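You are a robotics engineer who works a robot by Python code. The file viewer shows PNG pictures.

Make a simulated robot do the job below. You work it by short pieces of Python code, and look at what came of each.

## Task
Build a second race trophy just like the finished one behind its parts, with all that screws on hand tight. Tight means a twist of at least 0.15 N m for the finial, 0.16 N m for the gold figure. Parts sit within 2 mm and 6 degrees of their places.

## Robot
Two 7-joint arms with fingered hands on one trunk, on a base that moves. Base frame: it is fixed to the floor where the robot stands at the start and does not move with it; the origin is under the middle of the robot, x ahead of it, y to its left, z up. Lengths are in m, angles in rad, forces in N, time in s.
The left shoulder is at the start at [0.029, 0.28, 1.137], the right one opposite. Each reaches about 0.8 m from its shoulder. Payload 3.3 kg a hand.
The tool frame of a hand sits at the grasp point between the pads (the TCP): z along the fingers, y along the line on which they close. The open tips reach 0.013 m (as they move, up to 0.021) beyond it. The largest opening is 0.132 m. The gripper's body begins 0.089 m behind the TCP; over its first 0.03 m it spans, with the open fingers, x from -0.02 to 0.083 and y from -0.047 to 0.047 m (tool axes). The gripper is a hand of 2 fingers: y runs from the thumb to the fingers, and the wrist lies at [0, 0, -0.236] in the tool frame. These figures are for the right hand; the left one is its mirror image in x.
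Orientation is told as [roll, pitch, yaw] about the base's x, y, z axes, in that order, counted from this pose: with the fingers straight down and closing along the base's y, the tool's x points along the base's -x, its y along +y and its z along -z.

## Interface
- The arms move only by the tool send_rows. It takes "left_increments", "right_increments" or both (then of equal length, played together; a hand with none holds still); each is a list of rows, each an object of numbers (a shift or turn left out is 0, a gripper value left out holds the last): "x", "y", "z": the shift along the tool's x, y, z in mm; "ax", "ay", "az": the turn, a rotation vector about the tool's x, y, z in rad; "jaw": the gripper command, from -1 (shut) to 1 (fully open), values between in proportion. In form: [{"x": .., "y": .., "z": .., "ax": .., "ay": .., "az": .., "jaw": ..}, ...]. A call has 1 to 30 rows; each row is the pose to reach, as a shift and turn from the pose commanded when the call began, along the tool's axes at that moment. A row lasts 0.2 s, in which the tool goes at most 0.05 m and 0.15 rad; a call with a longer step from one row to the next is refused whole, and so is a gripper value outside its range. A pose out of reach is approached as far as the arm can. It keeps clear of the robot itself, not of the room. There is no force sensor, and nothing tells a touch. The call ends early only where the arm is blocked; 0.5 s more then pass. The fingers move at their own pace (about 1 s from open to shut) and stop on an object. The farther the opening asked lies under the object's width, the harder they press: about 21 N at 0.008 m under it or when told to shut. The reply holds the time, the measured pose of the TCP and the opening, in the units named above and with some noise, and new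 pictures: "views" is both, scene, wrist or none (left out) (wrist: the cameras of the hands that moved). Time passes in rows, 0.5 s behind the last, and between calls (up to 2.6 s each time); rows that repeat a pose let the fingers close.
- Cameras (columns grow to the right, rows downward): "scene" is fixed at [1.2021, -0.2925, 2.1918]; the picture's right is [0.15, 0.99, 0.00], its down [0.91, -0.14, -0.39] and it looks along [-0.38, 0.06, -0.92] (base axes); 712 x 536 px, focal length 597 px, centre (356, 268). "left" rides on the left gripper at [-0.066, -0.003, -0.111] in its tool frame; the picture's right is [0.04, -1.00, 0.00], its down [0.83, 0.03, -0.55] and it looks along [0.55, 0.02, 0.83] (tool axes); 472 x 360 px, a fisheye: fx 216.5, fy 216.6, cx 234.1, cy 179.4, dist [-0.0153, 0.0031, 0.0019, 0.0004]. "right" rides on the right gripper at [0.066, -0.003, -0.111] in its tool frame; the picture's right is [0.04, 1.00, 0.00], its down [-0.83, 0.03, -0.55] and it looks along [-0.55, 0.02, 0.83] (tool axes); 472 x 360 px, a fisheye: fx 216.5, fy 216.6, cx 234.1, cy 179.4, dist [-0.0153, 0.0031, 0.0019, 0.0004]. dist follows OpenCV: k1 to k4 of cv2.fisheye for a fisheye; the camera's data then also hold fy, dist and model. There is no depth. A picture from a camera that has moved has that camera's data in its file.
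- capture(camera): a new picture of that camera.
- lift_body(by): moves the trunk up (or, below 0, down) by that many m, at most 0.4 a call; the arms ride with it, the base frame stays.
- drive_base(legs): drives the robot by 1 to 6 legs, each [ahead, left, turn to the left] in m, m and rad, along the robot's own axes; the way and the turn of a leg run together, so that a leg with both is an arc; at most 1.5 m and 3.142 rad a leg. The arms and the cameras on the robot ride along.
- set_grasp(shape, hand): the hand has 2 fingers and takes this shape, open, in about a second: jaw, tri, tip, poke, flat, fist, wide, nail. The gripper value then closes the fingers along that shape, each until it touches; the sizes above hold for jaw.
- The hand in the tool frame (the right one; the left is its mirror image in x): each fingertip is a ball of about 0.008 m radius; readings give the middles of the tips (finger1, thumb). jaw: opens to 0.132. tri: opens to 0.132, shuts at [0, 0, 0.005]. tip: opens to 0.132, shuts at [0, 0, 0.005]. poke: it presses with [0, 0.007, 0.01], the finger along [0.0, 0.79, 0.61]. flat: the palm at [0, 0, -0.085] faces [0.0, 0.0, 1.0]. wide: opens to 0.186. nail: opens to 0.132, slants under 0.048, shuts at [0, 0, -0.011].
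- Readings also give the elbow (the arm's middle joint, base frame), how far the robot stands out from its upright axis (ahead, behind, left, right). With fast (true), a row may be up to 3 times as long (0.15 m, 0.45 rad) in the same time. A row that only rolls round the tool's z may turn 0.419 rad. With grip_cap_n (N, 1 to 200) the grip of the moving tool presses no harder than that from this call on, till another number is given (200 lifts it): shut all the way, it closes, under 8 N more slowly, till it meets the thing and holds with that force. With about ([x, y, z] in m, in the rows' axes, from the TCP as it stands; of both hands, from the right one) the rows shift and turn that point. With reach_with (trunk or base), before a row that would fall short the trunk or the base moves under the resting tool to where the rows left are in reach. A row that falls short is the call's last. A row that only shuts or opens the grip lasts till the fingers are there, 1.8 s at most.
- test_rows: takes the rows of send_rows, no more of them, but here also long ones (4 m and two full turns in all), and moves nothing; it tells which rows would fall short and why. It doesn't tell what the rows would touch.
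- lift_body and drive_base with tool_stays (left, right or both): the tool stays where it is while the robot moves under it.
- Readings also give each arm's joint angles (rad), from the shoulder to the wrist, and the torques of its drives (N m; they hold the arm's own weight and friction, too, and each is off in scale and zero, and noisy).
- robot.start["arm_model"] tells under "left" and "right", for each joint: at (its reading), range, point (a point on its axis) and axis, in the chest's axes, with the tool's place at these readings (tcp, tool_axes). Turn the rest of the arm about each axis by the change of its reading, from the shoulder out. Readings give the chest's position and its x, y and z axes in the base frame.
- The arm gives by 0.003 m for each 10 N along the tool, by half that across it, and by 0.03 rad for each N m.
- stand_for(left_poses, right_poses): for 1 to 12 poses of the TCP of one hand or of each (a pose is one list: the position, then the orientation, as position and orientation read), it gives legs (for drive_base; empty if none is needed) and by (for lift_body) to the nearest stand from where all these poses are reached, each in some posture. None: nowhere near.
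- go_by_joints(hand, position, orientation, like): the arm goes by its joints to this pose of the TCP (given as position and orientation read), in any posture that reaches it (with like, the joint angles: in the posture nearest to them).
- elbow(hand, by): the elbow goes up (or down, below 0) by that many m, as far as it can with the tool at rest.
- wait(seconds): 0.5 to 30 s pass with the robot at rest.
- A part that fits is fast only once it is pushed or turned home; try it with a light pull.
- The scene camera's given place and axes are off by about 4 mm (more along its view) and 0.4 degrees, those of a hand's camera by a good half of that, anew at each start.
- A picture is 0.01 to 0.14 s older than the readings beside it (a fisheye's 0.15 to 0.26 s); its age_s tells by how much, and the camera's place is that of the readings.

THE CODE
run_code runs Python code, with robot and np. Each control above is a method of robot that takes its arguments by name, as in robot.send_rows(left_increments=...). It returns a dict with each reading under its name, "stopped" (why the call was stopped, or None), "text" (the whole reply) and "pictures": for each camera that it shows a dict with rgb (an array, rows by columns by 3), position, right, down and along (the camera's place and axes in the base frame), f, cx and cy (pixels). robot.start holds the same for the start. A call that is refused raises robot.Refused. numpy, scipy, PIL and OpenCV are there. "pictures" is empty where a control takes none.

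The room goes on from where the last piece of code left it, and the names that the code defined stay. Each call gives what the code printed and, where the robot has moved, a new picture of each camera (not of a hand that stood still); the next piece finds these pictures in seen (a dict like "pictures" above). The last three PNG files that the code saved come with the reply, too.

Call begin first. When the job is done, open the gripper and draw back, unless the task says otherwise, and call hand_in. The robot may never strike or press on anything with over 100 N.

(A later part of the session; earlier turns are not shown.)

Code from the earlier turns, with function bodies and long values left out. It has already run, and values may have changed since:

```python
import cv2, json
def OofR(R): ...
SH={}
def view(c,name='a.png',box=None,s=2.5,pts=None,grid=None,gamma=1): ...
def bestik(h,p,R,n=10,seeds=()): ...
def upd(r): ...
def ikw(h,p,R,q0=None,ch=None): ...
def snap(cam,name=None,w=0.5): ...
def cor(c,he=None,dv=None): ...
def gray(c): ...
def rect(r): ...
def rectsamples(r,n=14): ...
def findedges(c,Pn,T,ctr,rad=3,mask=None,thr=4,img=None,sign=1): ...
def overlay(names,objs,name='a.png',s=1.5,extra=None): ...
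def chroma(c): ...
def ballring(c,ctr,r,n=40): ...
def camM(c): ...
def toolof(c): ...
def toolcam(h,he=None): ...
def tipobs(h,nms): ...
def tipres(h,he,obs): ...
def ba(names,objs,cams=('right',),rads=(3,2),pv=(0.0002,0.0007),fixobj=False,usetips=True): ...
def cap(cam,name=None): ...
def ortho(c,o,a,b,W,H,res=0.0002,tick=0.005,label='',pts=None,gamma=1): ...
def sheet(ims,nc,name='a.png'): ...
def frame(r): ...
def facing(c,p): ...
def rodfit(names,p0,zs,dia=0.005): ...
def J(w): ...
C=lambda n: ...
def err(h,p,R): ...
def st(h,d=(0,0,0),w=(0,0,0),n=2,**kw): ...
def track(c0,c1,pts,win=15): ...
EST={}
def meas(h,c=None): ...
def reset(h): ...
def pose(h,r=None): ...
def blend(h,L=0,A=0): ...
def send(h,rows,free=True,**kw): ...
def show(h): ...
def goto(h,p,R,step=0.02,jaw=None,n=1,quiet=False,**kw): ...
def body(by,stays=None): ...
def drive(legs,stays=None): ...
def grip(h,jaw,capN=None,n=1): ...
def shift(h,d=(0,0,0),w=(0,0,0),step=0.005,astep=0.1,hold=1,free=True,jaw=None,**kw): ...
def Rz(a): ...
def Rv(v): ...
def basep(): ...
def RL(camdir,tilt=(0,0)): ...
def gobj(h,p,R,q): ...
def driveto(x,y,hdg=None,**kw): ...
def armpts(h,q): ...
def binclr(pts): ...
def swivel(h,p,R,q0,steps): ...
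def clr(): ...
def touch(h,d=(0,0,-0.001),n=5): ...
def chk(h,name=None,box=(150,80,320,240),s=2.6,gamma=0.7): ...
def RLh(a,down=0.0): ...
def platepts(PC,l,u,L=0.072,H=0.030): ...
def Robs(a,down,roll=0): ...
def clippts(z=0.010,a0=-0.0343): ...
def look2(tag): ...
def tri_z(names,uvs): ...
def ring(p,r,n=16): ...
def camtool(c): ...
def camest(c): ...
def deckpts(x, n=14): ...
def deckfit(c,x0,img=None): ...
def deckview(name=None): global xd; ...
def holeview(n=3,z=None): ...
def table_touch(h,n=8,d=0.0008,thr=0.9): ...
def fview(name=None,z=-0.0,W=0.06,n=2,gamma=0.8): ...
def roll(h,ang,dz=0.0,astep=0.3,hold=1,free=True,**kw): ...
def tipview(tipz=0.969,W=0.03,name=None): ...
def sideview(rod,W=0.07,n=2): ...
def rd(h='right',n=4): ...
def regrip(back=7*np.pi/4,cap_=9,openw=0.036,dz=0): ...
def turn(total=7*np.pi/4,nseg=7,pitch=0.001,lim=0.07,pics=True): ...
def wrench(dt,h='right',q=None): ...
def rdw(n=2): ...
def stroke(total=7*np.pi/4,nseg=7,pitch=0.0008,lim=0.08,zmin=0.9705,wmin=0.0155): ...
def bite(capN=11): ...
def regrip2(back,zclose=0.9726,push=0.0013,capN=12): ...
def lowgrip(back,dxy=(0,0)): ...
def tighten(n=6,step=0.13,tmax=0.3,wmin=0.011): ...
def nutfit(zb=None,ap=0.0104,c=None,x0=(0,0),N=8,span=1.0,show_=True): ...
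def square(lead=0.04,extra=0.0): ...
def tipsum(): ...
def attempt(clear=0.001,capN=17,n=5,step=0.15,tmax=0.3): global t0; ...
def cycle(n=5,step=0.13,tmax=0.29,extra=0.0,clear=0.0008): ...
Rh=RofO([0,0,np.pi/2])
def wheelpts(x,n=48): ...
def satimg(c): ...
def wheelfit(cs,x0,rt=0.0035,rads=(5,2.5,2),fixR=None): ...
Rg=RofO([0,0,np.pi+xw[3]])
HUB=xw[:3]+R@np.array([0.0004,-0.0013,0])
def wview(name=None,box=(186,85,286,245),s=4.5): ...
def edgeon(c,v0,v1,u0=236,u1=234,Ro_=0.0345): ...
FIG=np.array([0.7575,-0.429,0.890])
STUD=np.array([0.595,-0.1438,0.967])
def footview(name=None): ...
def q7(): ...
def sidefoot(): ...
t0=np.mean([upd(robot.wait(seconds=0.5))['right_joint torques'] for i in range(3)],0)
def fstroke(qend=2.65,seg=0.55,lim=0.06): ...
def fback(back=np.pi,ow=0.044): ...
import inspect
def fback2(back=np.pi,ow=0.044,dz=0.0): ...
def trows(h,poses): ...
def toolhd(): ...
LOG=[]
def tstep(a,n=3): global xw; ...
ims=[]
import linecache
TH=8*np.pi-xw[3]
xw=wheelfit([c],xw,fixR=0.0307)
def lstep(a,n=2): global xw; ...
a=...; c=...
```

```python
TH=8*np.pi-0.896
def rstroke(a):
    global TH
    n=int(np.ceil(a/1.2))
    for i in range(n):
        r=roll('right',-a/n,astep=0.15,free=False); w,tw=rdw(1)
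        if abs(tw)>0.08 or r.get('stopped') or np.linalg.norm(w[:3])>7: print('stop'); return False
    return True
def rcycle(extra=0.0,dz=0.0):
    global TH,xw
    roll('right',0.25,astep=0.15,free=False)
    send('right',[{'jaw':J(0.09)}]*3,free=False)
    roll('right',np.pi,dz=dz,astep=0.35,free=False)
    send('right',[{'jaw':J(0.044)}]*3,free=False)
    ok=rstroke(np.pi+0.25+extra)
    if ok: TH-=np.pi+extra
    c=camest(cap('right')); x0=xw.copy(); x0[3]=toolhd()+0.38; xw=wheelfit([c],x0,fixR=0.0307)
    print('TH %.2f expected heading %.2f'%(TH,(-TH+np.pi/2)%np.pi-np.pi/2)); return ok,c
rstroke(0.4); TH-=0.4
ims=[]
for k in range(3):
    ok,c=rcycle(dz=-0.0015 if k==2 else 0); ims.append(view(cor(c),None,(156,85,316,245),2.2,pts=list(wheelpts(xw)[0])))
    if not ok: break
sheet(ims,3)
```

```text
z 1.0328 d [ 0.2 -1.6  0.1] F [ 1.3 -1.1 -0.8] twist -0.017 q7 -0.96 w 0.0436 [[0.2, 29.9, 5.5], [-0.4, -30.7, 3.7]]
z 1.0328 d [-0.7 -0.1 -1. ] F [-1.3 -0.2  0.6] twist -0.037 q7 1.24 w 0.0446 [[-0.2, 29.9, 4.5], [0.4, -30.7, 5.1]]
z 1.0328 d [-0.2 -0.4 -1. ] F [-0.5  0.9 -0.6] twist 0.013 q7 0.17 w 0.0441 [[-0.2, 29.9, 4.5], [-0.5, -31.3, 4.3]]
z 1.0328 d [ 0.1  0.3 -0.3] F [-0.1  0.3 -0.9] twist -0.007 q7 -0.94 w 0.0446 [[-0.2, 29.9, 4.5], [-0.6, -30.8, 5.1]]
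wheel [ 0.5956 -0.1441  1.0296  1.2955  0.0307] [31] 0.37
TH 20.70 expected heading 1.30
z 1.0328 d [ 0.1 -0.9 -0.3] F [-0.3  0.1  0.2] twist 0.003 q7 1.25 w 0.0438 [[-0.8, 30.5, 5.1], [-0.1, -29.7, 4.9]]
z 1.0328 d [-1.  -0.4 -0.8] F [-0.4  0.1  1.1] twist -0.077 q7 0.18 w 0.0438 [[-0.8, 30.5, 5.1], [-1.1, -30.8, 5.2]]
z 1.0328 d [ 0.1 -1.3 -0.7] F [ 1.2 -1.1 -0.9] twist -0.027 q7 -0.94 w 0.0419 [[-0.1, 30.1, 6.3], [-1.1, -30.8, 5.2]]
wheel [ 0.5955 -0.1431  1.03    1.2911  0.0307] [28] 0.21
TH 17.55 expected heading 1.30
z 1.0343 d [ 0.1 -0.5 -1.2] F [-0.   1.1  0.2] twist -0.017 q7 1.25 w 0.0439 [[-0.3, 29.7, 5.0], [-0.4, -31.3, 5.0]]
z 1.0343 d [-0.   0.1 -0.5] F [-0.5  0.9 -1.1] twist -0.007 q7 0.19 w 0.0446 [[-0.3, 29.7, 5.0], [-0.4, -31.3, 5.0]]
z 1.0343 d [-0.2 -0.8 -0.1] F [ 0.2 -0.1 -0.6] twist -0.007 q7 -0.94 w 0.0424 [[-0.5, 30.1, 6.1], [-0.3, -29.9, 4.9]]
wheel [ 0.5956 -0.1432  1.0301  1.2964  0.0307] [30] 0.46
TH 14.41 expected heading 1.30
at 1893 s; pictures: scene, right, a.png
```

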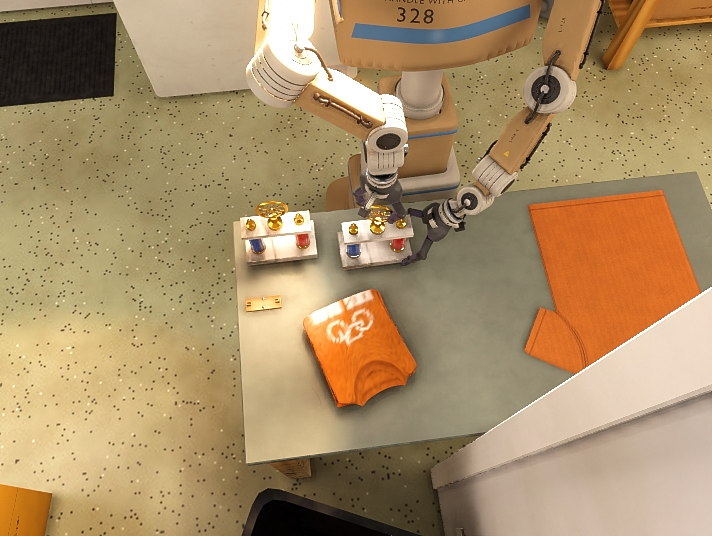

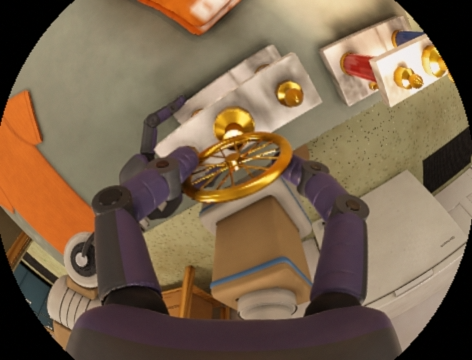

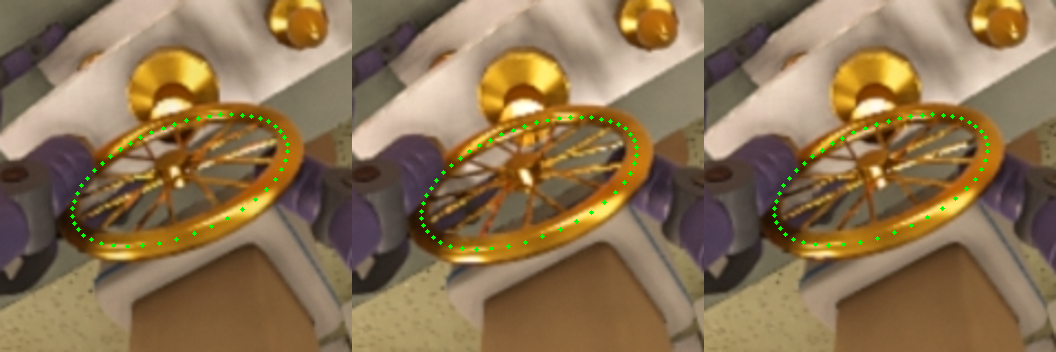

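```python
ims=[]
for k in range(3):
    ok,c=rcycle(dz=-0.001 if k==1 else 0); ims.append(view(cor(c),None,(156,85,316,245),2.2,pts=list(wheelpts(xw)[0])))
    if not ok: break
sheet(ims,3)
```

```text
z 1.0343 d [-0.6 -0.5 -0.4] F [-0.2  0.5  1.3] twist 0.003 q7 1.26 w 0.0451 [[0.3, 29.4, 5.3], [0.3, -31.2, 3.9]]
z 1.0343 d [-1.1 -0.1 -0.7] F [ 0.1 -1.2 -0.1] twist 0.003 q7 0.18 w 0.0439 [[0.3, 29.4, 5.3], [-0.4, -31.4, 4.9]]
z 1.0343 d [-1.1 -1.  -0.8] F [-0.4 -0.  -1.1] twist -0.037 q7 -0.95 w 0.0439 [[0.3, 29.4, 5.3], [-0.4, -31.4, 4.9]]
wheel [ 0.5962 -0.1433  1.0314  1.2891  0.0307] [31] 0.24
TH 11.27 expected heading 1.30
z 1.0353 d [-0.3  0.1 -0.3] F [-1.1  1.   0.7] twist 0.003 q7 1.27 w 0.0444 [[-0.2, 30.2, 4.8], [-0.4, -30.6, 4.9]]
z 1.0353 d [-1.2 -1.  -0.6] F [-0.2  0.1 -0.7] twist -0.027 q7 0.19 w 0.0443 [[-0.2, 30.2, 4.8], [-0.4, -30.6, 4.9]]
z 1.0353 d [ 0.5 -1.  -1.7] F [ 0.6  0.4 -1.4] twist -0.047 q7 -0.94 w 0.0447 [[-0.2, 30.2, 4.8], [-0.5, -31.8, 5.5]]
wheel [ 0.5955 -0.1436  1.0321  1.2901  0.0307] [31] 0.38
TH 8.13 expected heading 1.30
z 1.0353 d [-0.7 -0.5  0. ] F [-1.   0.3  1.6] twist -0.007 q7 1.26 w 0.0449 [[-0.3, 29.5, 5.1], [1.0, -29.7, 5.0]]
z 1.0353 d [-0.2 -0.5 -1.3] F [ 0.4  0.7 -0.1] twist -0.007 q7 0.19 w 0.0452 [[-0.3, 29.5, 5.1], [-0.4, -31.2, 5.2]]
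z 1.0353 d [ 0.7 -0.4  0.3] F [ 1.2  0.1 -1.3] twist 0.003 q7 -0.94 w 0.0451 [[-0.3, 29.5, 5.1], [0.5, -31.1, 5.2]]
wheel [ 0.5951 -0.1438  1.0313  1.2907  0.0307] [30] 0.28
TH 4.99 expected heading 1.30
at 1941 s; pictures: scene, a.png
```

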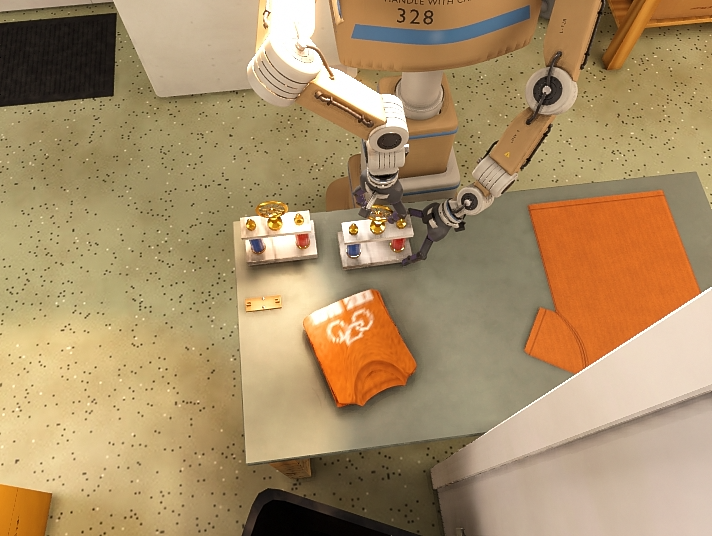

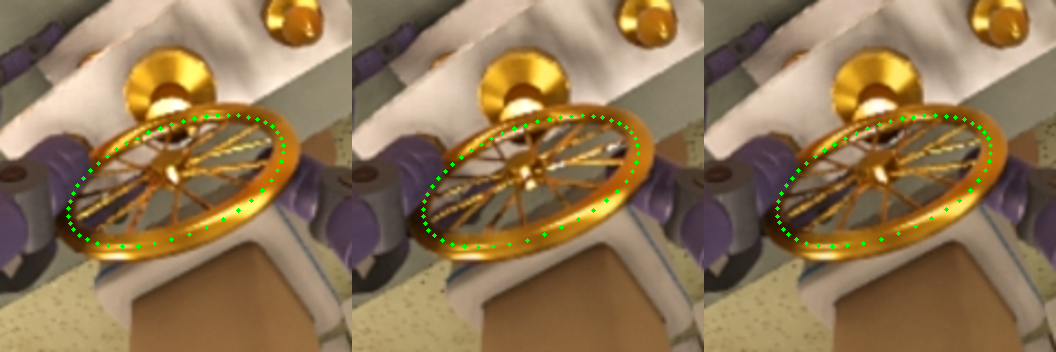

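```python
ok,c=rcycle(extra=0.55)
roll('right',0.25,astep=0.15,free=False)
send('right',[{'jaw':J(0.09)}]*3,free=False)
c=camest(snap('right')); xw=wheelfit([c],xw,fixR=0.0307)
yaw_now=OofR(EST['right'][1])[2]; print('yaw now',yaw_now,'q7',q7(),'wheel',xw[3])
tgt=xw[3]-np.pi; a=(yaw_now-tgt)%(2*np.pi); print('roll',a,'q7 then',q7()+a)
view(cor(c),'a.png',(156,85,316,245),4,pts=list(wheelpts(xw)[0]))
```

```text
z 1.0353 d [-1.3  0.   0.5] F [-1.6 -0.1  2. ] twist 0.003 q7 1.40 w 0.0413 [[-0.3, 26.8, 5.3], [0.2, -28.2, 3.8]]
z 1.0353 d [ 1.2 -0.5  0. ] F [ 0.1  0.4 -0.3] twist -0.017 q7 0.44 w 0.0418 [[0.3, 29.3, 4.8], [0.1, -28.7, 4.7]]
z 1.0353 d [-0.2  0.6 -0.5] F [ 0.6 -0.2 -2.3] twist 0.013 q7 -0.50 w 0.0432 [[0.3, 29.3, 4.8], [-0.7, -31.6, 4.8]]
z 1.0353 d [-0.1 -0.7 -0.2] F [-0.1 -0.5 -1. ] twist -0.027 q7 -1.48 w 0.0436 [[0.3, 29.3, 4.8], [-0.7, -31.6, 4.8]]
wheel [ 0.5964 -0.1432  1.0325  1.8397  0.0307] [31] 0.2
TH 1.30 expected heading -1.30
wheel [ 0.5964 -0.1429  1.0331  1.8347  0.0307] [35] 0.31
yaw now 2.7853475313630414 q7 -1.25 wheel 1.8346646003431606
roll 4.0922755846096734 q7 then 2.8422755846096734
at 1961 s; pictures: scene, right, a.png
```

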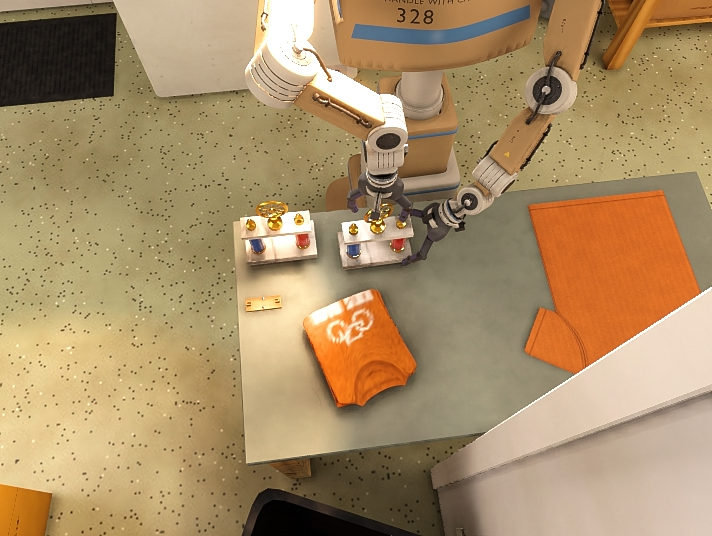

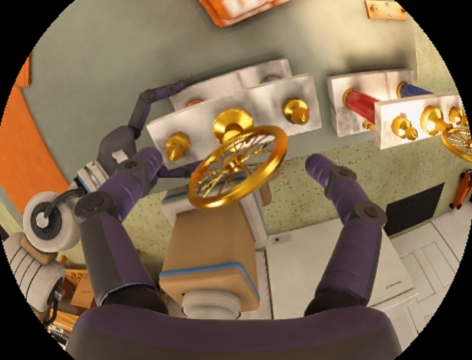

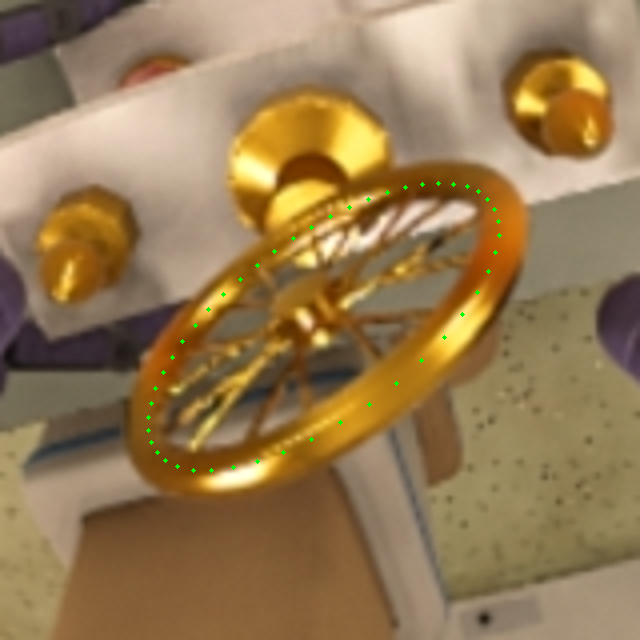

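```python
roll('right',4.09,dz=0.0007,astep=0.3,free=False)
send('right',[{'jaw':J(0.03)}]*3,free=False)
show('right')
a=wview('m0'); b=view(SH['k1'] if 'k1' in SH else SH['j2'],None,(186,85,286,245),4.5,grid=10,gamma=0.9); d=view(SH['i2'],None,(186,85,286,245),4.5,grid=10,gamma=0.9)
sheet([a,b,d],3)
```

```text
right t 1967.1 est [ 0.5953 -0.1431  1.0346] [-0.001  0.001 -1.305] meas-est [ 0.1 -0.5 -0.7] [-1. -1.  6.] w 0.03 q [ 1.59  0.33 -1.88  1.76 -1.27 -0.04  2.72]
at 1968 s; pictures: scene, right, a.png
```

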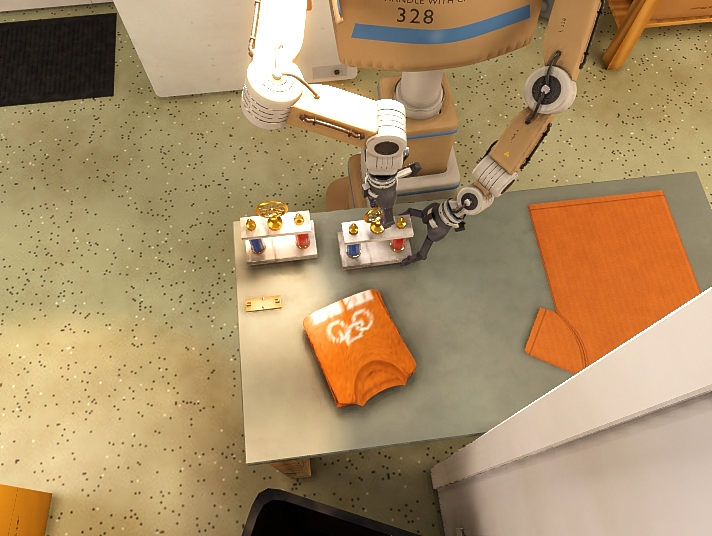

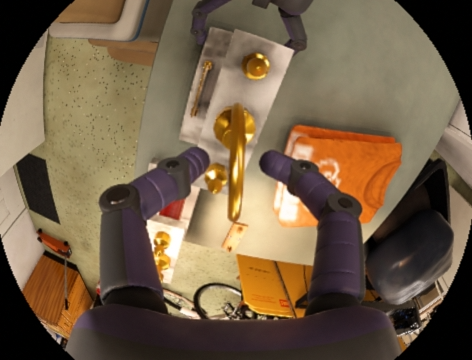

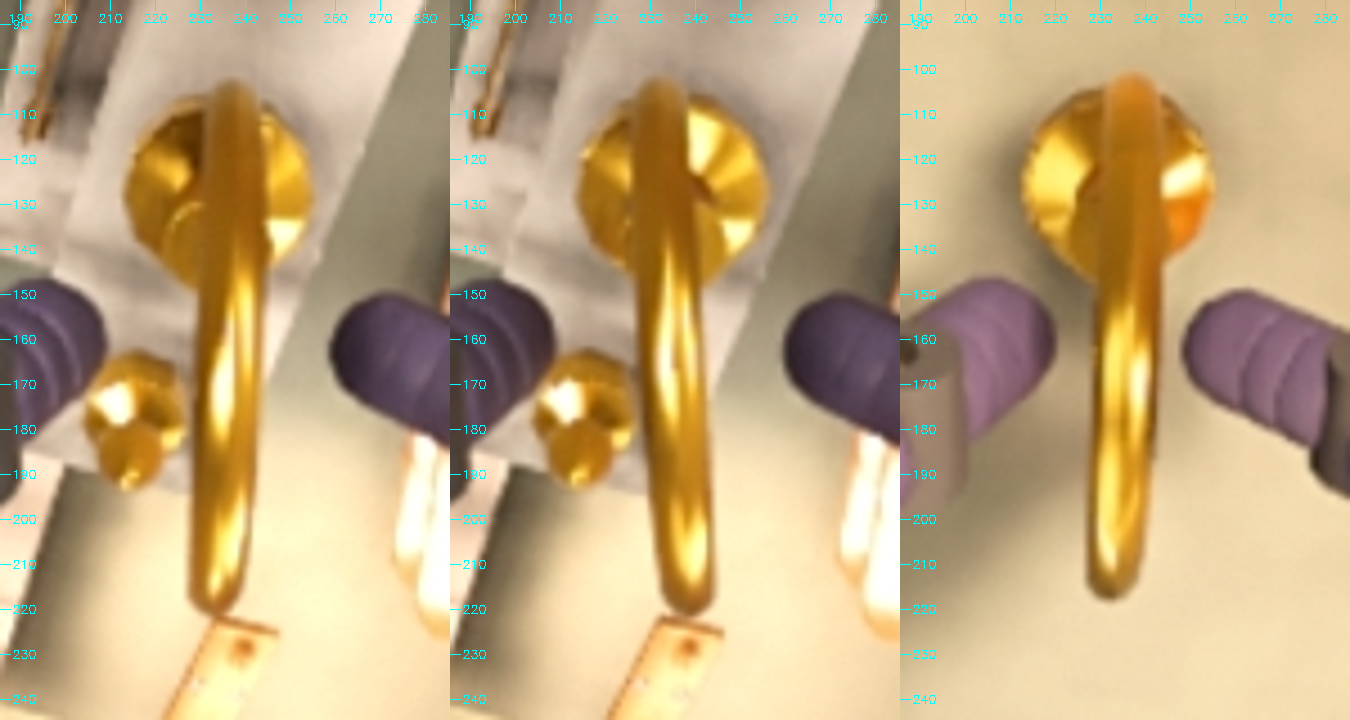

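```python
rdw(2)
send('right',[{'jaw':J(0.016)}]*2,free=False)
grip('right',-1,capN=7,n=3); grip('right',-1,capN=12,n=2)
rdw(2)
a=wview('m1'); b=view(SH['j2'],None,(186,85,286,245),4.5,grid=10,gamma=0.9); d=view(SH['k0'],None,(186,85,286,245),4.5,grid=10,gamma=0.9)
sheet([a,b,d],3)
```

```text
z 1.0346 d [ 0.1 -0.5 -0.7] F [-1.2  0.5  1.8] twist -0.007 q7 2.72 w 0.03 [[1.2, 23.0, 5.7], [0.0, -23.2, 3.7]]
width 0.0047 [[-0.0002, 0.0083, 0.0052], [0.0003, -0.0095, 0.0039]]
width 0.0037 [[-0.0002, 0.0083, 0.0052], [-0.0005, -0.009, 0.0038]]
z 1.0346 d [ 0.2 -0.5 -1. ] F [-1.6  0.4  2.7] twist -0.002 q7 2.72 w 0.0036 [[-0.2, 8.3, 5.2], [-0.5, -9.0, 3.8]]
at 1974 s; pictures: scene, right, a.png
```

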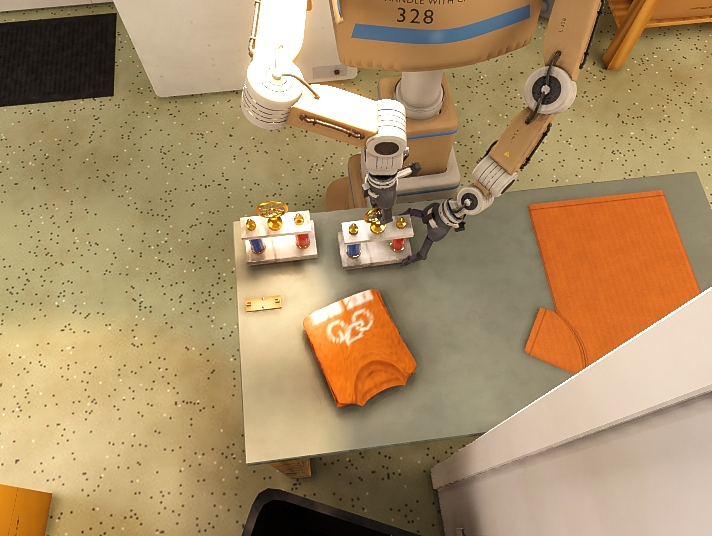

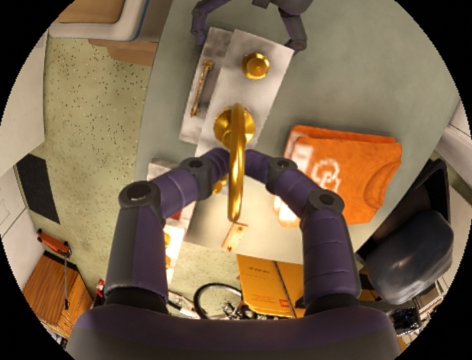

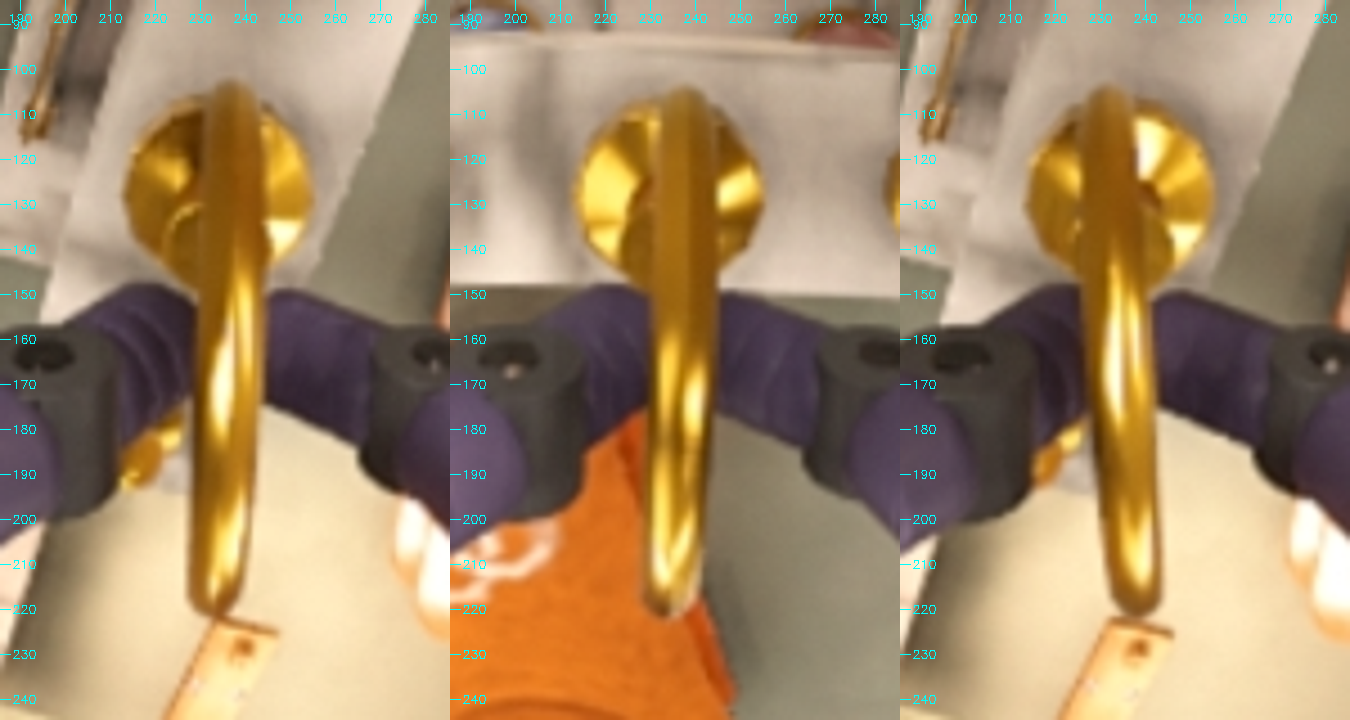

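```python
ims=[]
for i in range(4):
    roll('right',-0.7,dz=-0.0001,astep=0.15,free=False); w,tw=rdw(1); ims.append(wview(box=(186,85,286,245),s=3))
    if np.linalg.norm(w[:3])>8: break
print(OofR(EST['right'][1]))
sheet(ims,4)
```

```text
z 1.0347 d [-0.3 -0.1 -0.8] F [-3.3  1.7  0.9] twist 0.003 q7 2.06 w 0.0034 [[-0.2, 8.3, 5.2], [-0.5, -9.0, 3.8]]
z 1.0348 d [ 0.4  0.2 -0.8] F [0.  1.  1.8] twist -0.007 q7 1.39 w 0.0034 [[-0.2, 8.3, 5.2], [0.7, -9.5, 3.9]]
z 1.0349 d [-0.4 -1.1 -0.3] F [ 0.1 -0.1 -0. ] twist -0.007 q7 0.72 w 0.0034 [[-0.2, 8.3, 5.2], [0.4, -9.0, 3.9]]
z 1.0350 d [ 0.6 -1.3  0.2] F [ 0.2 -0.2 -0.3] twist 0.023 q7 0.05 w 0.0034 [[-0.2, 8.3, 5.2], [0.4, -9.0, 3.9]]
[ 0.0008 -0.0006  1.4953]
at 1983 s; pictures: scene, right, a.png
```

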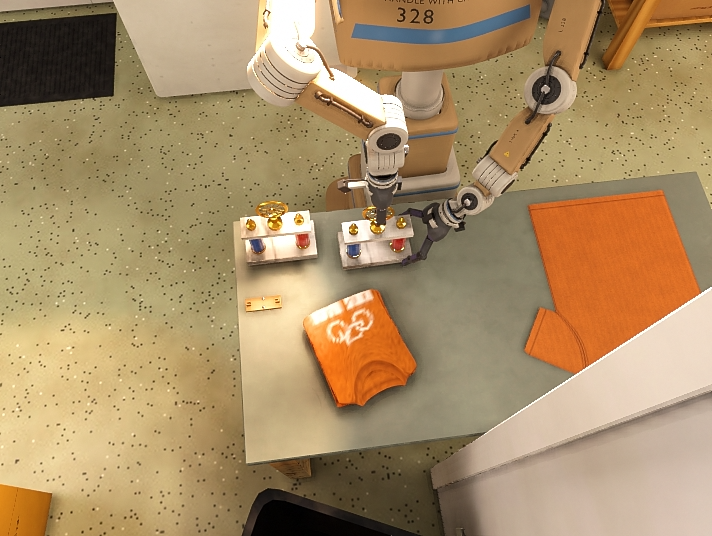

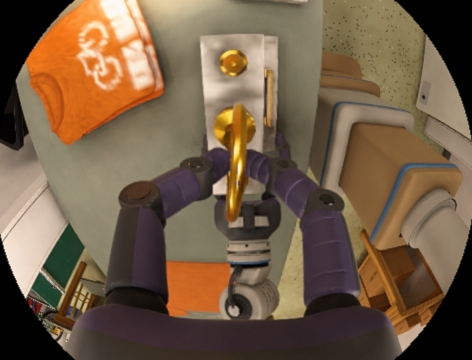

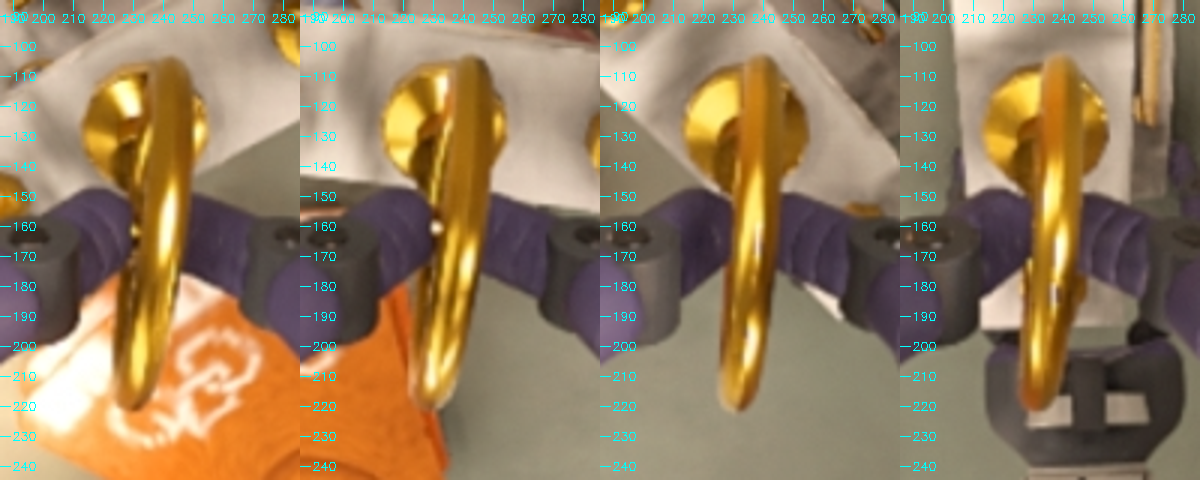

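```python
T_old=t0.copy()
for i in range(4):
    shift('right',(0,0,0.001 if i<2 else 0.0015),free=False); w,tw=rdw(1)
    if abs(w[2])>5: break
a=wview('m2',box=(186,85,286,245),s=4.5); b=view(SH['j2'],None,(186,85,286,245),4.5,grid=10,gamma=0.9); d=view(SH['j1'],None,(186,85,286,245),4.5,grid=10,gamma=0.9)
sheet([a,b,d],3)
```

```text
z 1.0360 d [ 0.2 -1.  -0.4] F [ 0.4 -0.3 -0.4] twist 0.003 q7 0.05 w 0.0033 [[-0.2, 8.3, 5.2], [0.4, -9.0, 3.9]]
z 1.0370 d [-0.8 -1.2 -1. ] F [ 0.1 -0.2 -0.6] twist 0.013 q7 0.05 w 0.0033 [[-0.2, 8.3, 5.2], [0.4, -9.0, 3.9]]
z 1.0385 d [-1.1 -0.5 -0.5] F [ 0.3 -0.2 -0.3] twist 0.023 q7 0.06 w 0.0033 [[-0.2, 8.3, 5.2], [0.4, -9.0, 3.9]]
z 1.0400 d [ 0.6 -0.3  0.1] F [ 0.2 -0.2 -0.6] twist 0.033 q7 0.06 w 0.0033 [[-0.2, 8.3, 5.2], [0.4, -9.0, 3.9]]
at 1988 s; pictures: scene, right, a.png
```

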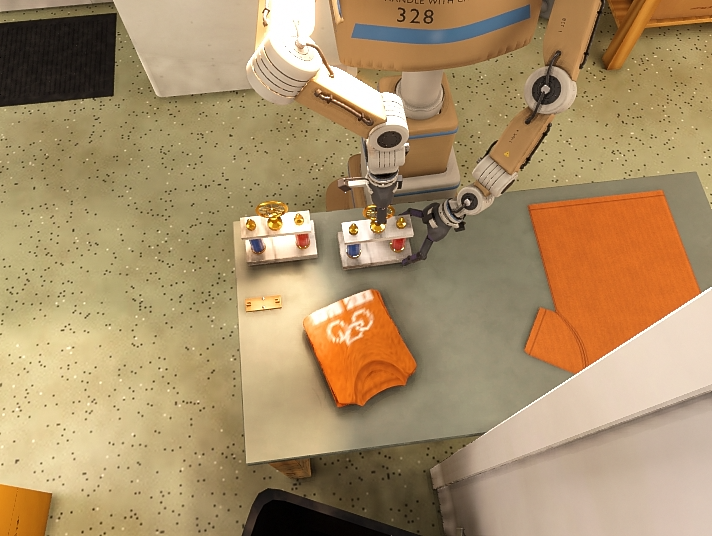

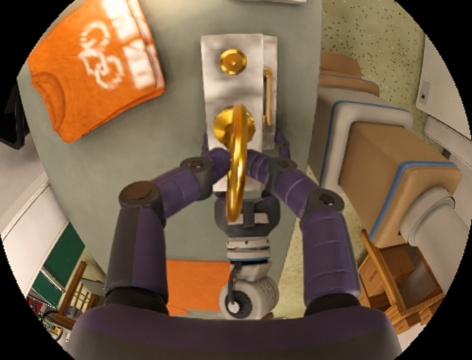

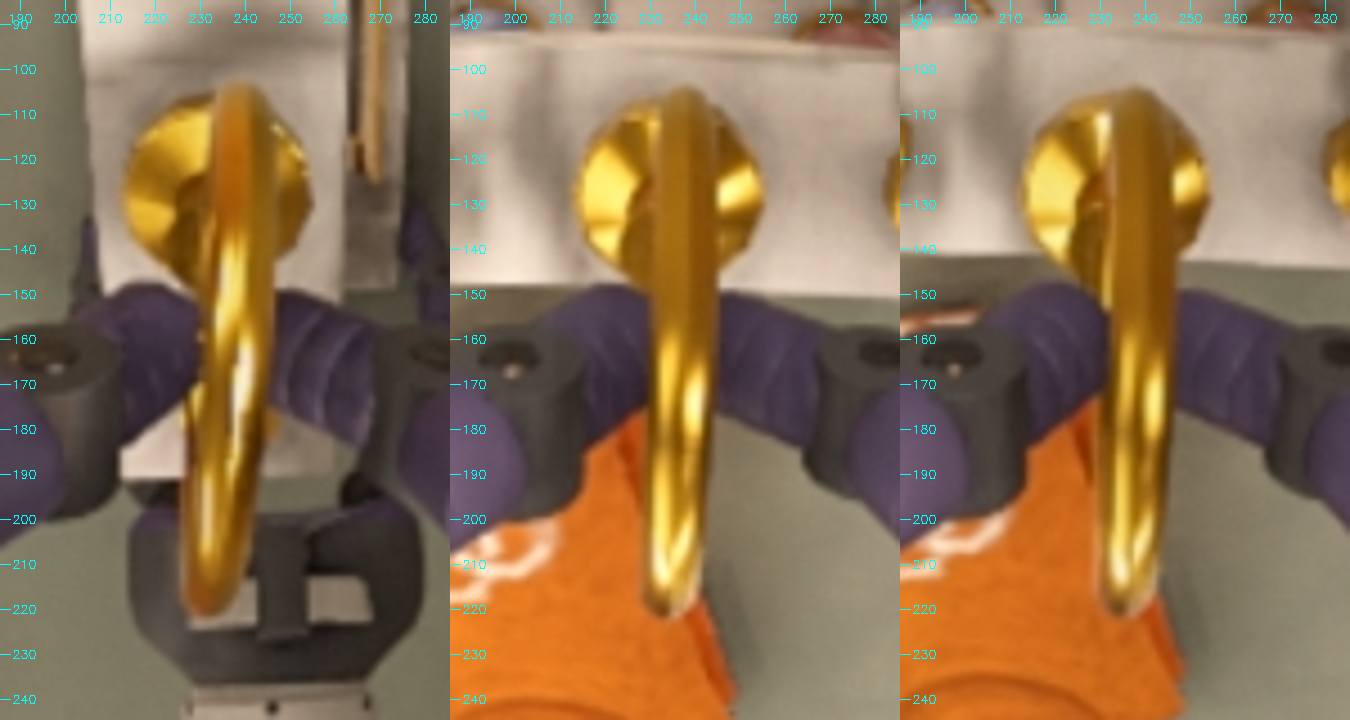

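```python
roll('right',-0.04,astep=0.1,free=False)
t0=np.mean([upd(robot.wait(seconds=0.5))['right_joint torques'] for i in range(4)],0); t0[6]=-0.083
shift('right',(0,0,-0.003),step=0.001,free=False); rdw(1)
for i in range(6):
    shift('right',(0,0,-0.001),free=False); w,tw=rdw(1)
    if w[2]<-2.0: break
def lag(n=2):
    out=[]
    for i in range(n):
        c=cap('right'); S=np.asarray(c['rgb'],float)
        out.append(S)
    return np.mean(out,0)
ims=[wview('m3',box=(206,85,266,245),s=3.5)]; print(OofR(EST['right'][1]))
sheet(ims+[view(SH['m2'],None,(206,85,266,245),3.5,grid=10,gamma=0.9)],2)
```

```text
z 1.0370 d [ 0.6 -0.6 -0.8] F [ 0.3 -0.3  0.7] twist -0.007 q7 0.02 w 0.0033 [[-0.2, 8.3, 5.2], [0.4, -9.0, 3.9]]
z 1.0360 d [-0.6 -1.  -1.5] F [-0.   0.1  0.4] twist -0.007 q7 0.02 w 0.0033 [[-0.2, 8.3, 5.2], [0.4, -9.0, 3.9]]
z 1.0350 d [-0.3 -1.   0.1] F [0.5 0.1 0.7] twist 0.023 q7 0.01 w 0.0034 [[-0.2, 8.3, 5.2], [0.4, -9.0, 3.9]]
z 1.0340 d [-0.2 -1.2  0.8] F [ 1.2 -1.2 -1. ] twist 0.003 q7 0.01 w 0.0034 [[-0.2, 8.3, 5.2], [0.4, -9.0, 3.9]]
z 1.0330 d [-0.4 -1.1  1.6] F [-0.2 -1.2 -3.2] twist -0.007 q7 0.01 w 0.0034 [[-0.2, 8.3, 5.2], [0.4, -9.0, 3.9]]
[ 0.0008 -0.0007  1.5353]
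at 1997 s; pictures: scene, right, a.png
```

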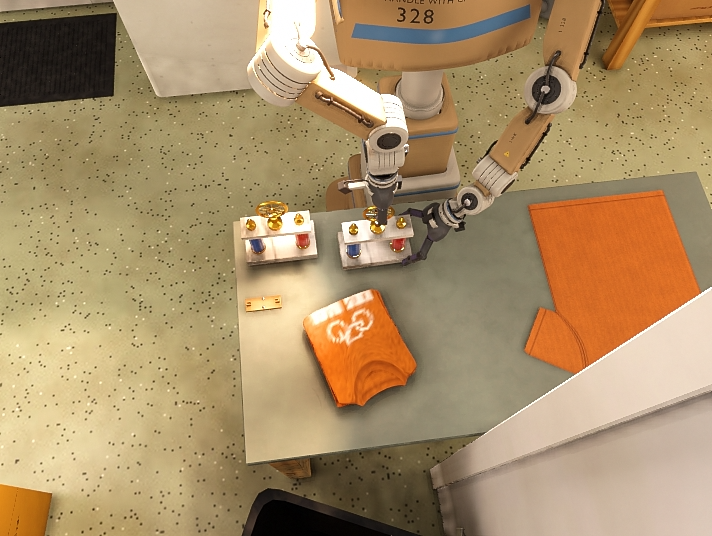

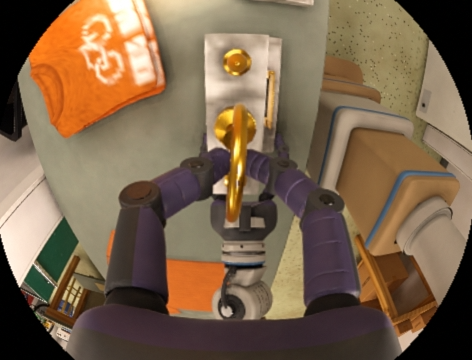

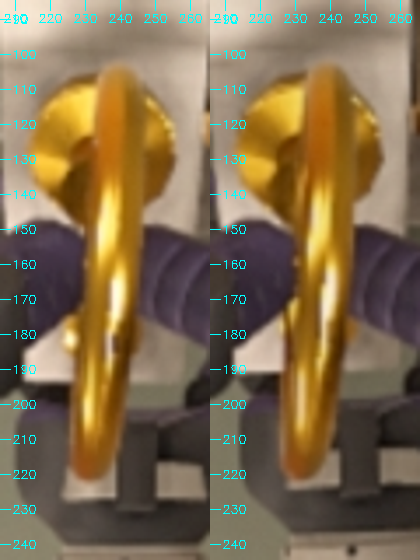

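```python
shift('right',(0,0,0.0004),free=False)
for i in range(9):
    roll('right',0.3,dz=0.00003,astep=0.15,free=False); w,tw=rdw(1); im=wview(box=(211,85,261,245),s=3.0); cv2.putText(im,'%.2f'%OofR(EST['right'][1])[2],(50,470),0,.6,(255,255,255),2); ims.append(im)
    if np.linalg.norm(w[:3])>8 or tw>0.08: break
sheet(ims[1:],9)
```

```text
z 1.0334 d [ 0.9 -1.   1. ] F [ 0.  -1.8 -0.9] twist 0.023 q7 0.29 w 0.0034 [[-0.2, 8.3, 5.2], [0.4, -9.0, 3.9]]
z 1.0333 d [ 0.1 -1.   0.7] F [-2.4 -1.4  0. ] twist 0.013 q7 0.57 w 0.0036 [[-0.2, 8.3, 5.2], [0.4, -9.0, 3.9]]
z 1.0333 d [-0.1 -0.8  0.1] F [-1.7  0.8 -0.2] twist 0.073 q7 0.85 w 0.004 [[-0.2, 8.3, 5.2], [0.4, -9.0, 3.9]]
z 1.0333 d [ 0.5 -1.2 -0.4] F [ 0.6 -0.4 -0.2] twist 0.003 q7 1.15 w 0.0041 [[-0.2, 8.3, 5.2], [0.4, -9.0, 3.9]]
z 1.0333 d [ 0.2 -1.1 -0. ] F [-0.1 -0.7  0.1] twist 0.003 q7 1.42 w 0.004 [[-0.2, 8.3, 5.2], [0.4, -9.0, 3.9]]
z 1.0332 d [ 0.3 -0.6  0.2] F [-2.6  1.1  0.4] twist 0.023 q7 1.71 w 0.0034 [[-0.2, 8.3, 5.2], [0.4, -9.0, 3.9]]
z 1.0332 d [ 0.2 -0.7  0.5] F [-0.9  1.1  0.8] twist 0.013 q7 2.00 w 0.0034 [[-0.2, 8.3, 5.2], [0.4, -9.0, 3.9]]
z 1.0332 d [ 0.3 -0.5  0.6] F [-2.8  2.2  3.6] twist -0.007 q7 2.30 w 0.0036 [[-0.2, 8.3, 5.2], [0.4, -9.0, 3.9]]
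z 1.0331 d [ 0.8 -0.8  0.6] F [-0.1  1.9  0.7] twist 0.013 q7 2.58 w 0.0036 [[-0.2, 8.3, 5.2], [0.4, -9.0, 3.9]]
at 2014 s; pictures: scene, right, a.png
```

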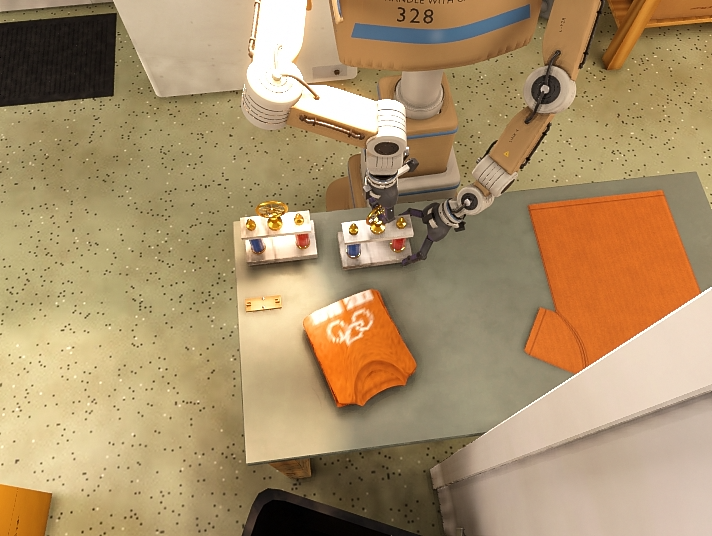

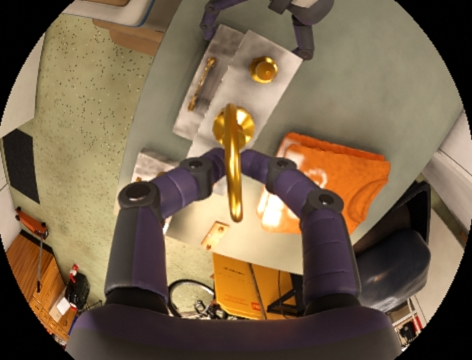

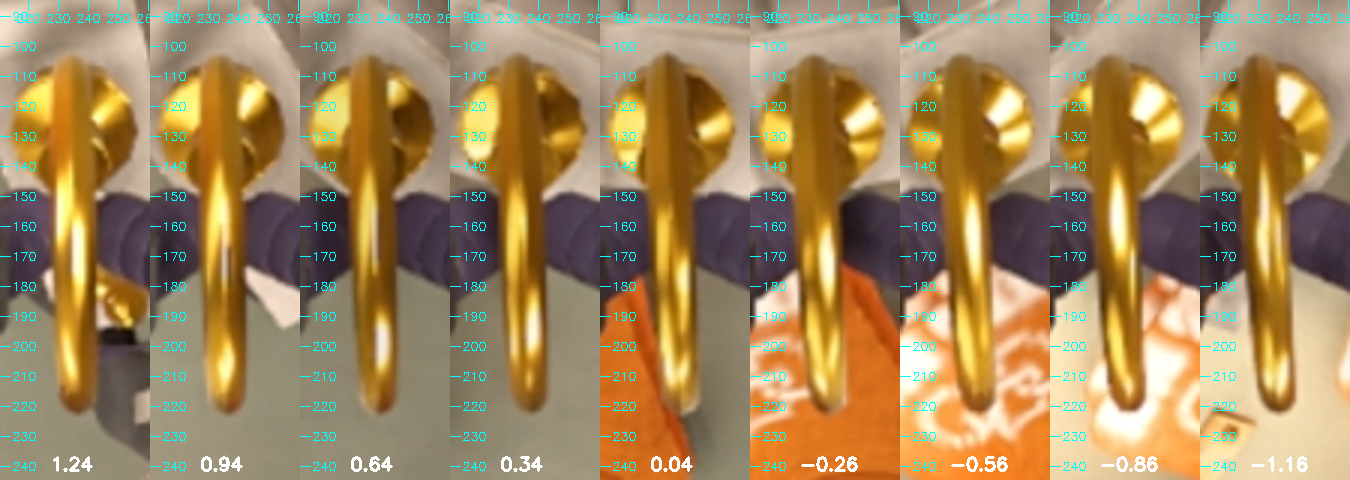

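```python
rdw(2)
shift('right',(0,0,0.0025),step=0.001,free=False); w,tw=rdw(2)
shift('right',(0,0,-0.0013),step=0.001,free=False); rdw(1)
a=wview(box=(186,85,286,245),s=3)
if w[2]>2.5:
    send('right',[{'jaw':J(0.03)}]*2,free=False); send('right',[{'jaw':J(0.09)}]*3,free=False)
b=wview(box=(186,85,286,245),s=3); sheet([a,b],2); show('right')
```

```text
z 1.0331 d [ 1.  -0.7  0.6] F [-0.2  2.   1.2] twist 0.028 q7 2.58 w 0.0036 [[-0.2, 8.3, 5.2], [0.4, -9.0, 3.9]]
z 1.0356 d [ 0.3 -0.6 -1.3] F [-3.5 -0.7  7.2] twist 0.033 q7 2.59 w 0.0031 [[-0.2, 8.3, 5.2], [0.4, -9.0, 3.9]]
z 1.0343 d [ 0.4 -0.7 -0.3] F [-2.9 -1.3  4.8] twist 0.073 q7 2.59 w 0.003 [[-0.2, 8.3, 5.2], [0.4, -9.0, 3.9]]
right t 2021.8 est [ 0.5953 -0.1431  1.0343] [-0.     0.001 -1.165] meas-est [ 0.  -0.7 -0.2] [-0. -8.  4.] w 0.0878 q [ 1.58  0.33 -1.87  1.76 -1.28 -0.06  2.59]
at 2022 s; pictures: scene, right, a.png
```

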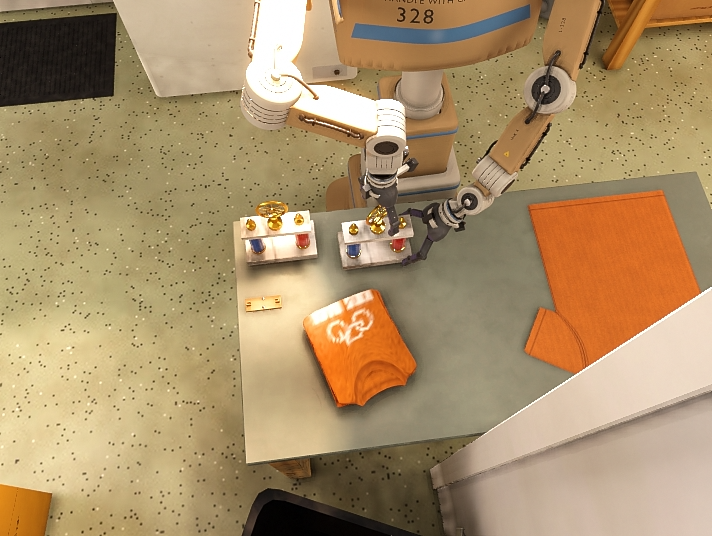

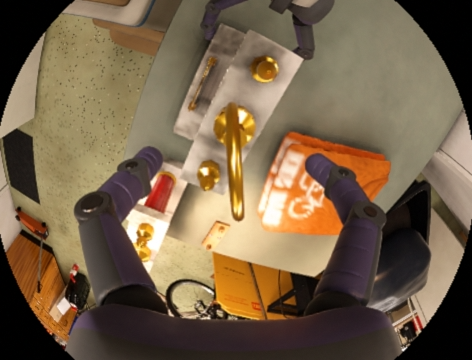

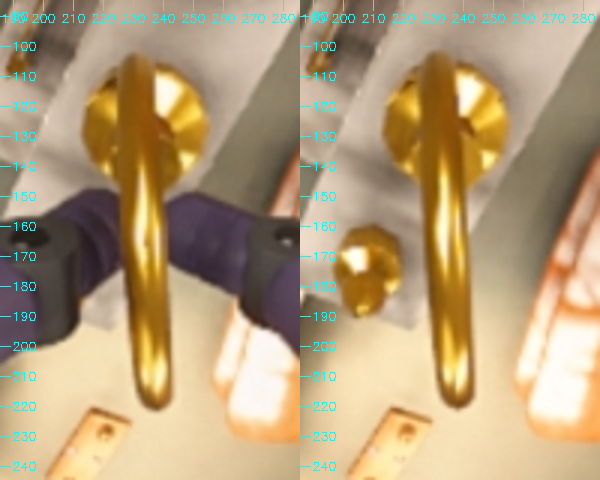

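```python
roll('right',-2.296,astep=0.3,free=False)
t0=np.mean([upd(robot.wait(seconds=0.5))['right_joint torques'] for i in range(3)],0); t0[6]=-0.083
send('right',[{'jaw':J(0.044)}]*3,free=False)
c=camest(snap('right')); xw=wheelfit([c],[0.595,-0.1437,1.031,-1.06,0.0307],fixR=0.0307); print('hand',toolhd())
ims=[view(cor(c),None,(156,85,316,245),2.2,pts=list(wheelpts(xw)[0]))]
def fwd(back=True,dz=0,seg=1.0):
    global xw,NH
    if back: fback2(dz=dz)
    ok=fstroke(seg=seg); NH+=1
    c=camest(cap('right')); x0=xw.copy(); x0[3]=toolhd()-0.38; xw=wheelfit([c],x0,fixR=0.0307); print('half turns',NH,ok)
    ims.append(view(cor(c),None,(156,85,316,245),2.2,pts=list(wheelpts(xw)[0]))); return ok
NH=0
ok=fwd(False,seg=0.6)
for k in range(2):
    if ok: ok=fwd()
sheet(ims,4)
```

```text
wheel [ 0.5952 -0.1435  1.0317 -1.0575  0.0307] [37] 0.16
hand -0.43944883224833653
z 1.0343 d [-0.1 -0.3 -0.3] F [-0.2  0.1  0.2] twist -0.017 q7 0.95 w 0.0438 [[0.0, 30.0, 6.0], [0.4, -30.6, 5.1]]
z 1.0343 d [0.3 0.2 0.2] F [-0.3  0.5  2. ] twist -0.017 q7 1.53 w 0.0431 [[-0.1, 30.0, 5.7], [0.4, -30.6, 5.1]]
z 1.0343 d [ 0.4 -1.  -0.3] F [-0.5 -0.7  1.7] twist -0.007 q7 2.10 w 0.0429 [[0.2, 30.4, 5.5], [0.4, -29.5, 5.0]]
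z 1.0343 d [-0.5  0.6 -0.6] F [-1.3  1.7  1.9] twist 0.003 q7 2.64 w 0.0444 [[-0.1, 30.0, 4.8], [-1.1, -30.4, 5.2]]
wheel [ 0.5947 -0.1427  1.0321 -0.023   0.0307] [31] 0.23
half turns 1 True
z 1.0343 d [-0.1 -0.6  0.5] F [-0.8 -0.5  0.7] twist -0.017 q7 0.32 w 0.0443 [[-0.6, 30.1, 4.7], [0.0, -30.7, 5.1]]
z 1.0343 d [-0.6 -0.9  0.4] F [-2.   0.2  1.7] twist 0.023 q7 1.28 w 0.0443 [[-0.6, 30.1, 4.7], [-0.7, -29.6, 4.7]]
z 1.0343 d [-0.3 -1.  -0.3] F [-0.9  0.2  2. ] twist 0.013 q7 2.26 w 0.0434 [[-1.0, 28.7, 5.7], [0.2, -29.9, 4.1]]
z 1.0343 d [-0.1 -0.8  0.2] F [-1.5  0.3  1.9] twist -0.007 q7 2.63 w 0.0434 [[-1.0, 28.7, 5.7], [0.2, -29.9, 4.1]]
wheel [ 0.5944 -0.1421  1.0316 -0.0205  0.0307] [30] 0.21
half turns 2 True
z 1.0343 d [ 0.1 -0.3 -0.8] F [0.2 0.9 0.3] twist 0.033 q7 0.30 w 0.0441 [[0.7, 29.9, 5.4], [0.3, -30.5, 4.6]]
z 1.0343 d [-0.9 -0.1  0.4] F [-1.9  0.6  2.1] twist 0.003 q7 1.26 w 0.044 [[0.7, 29.9, 5.4], [0.0, -31.8, 5.0]]
z 1.0343 d [ 0.1 -0.6 -0.3] F [-0.7  0.2  2.1] twist 0.003 q7 2.26 w 0.0437 [[0.7, 29.9, 5.4], [0.4, -29.8, 5.7]]
z 1.0343 d [-0.7  0.3 -1.5] F [-1.8  1.2  1.9] twist 0.033 q7 2.63 w 0.0437 [[0.7, 29.9, 5.4], [-0.4, -30.9, 5.5]]
wheel [ 0.5951 -0.1423  1.0313 -0.0089  0.0307] [30] 0.19
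half turns 3 True
at 2070 s; pictures: scene, right, a.png
```

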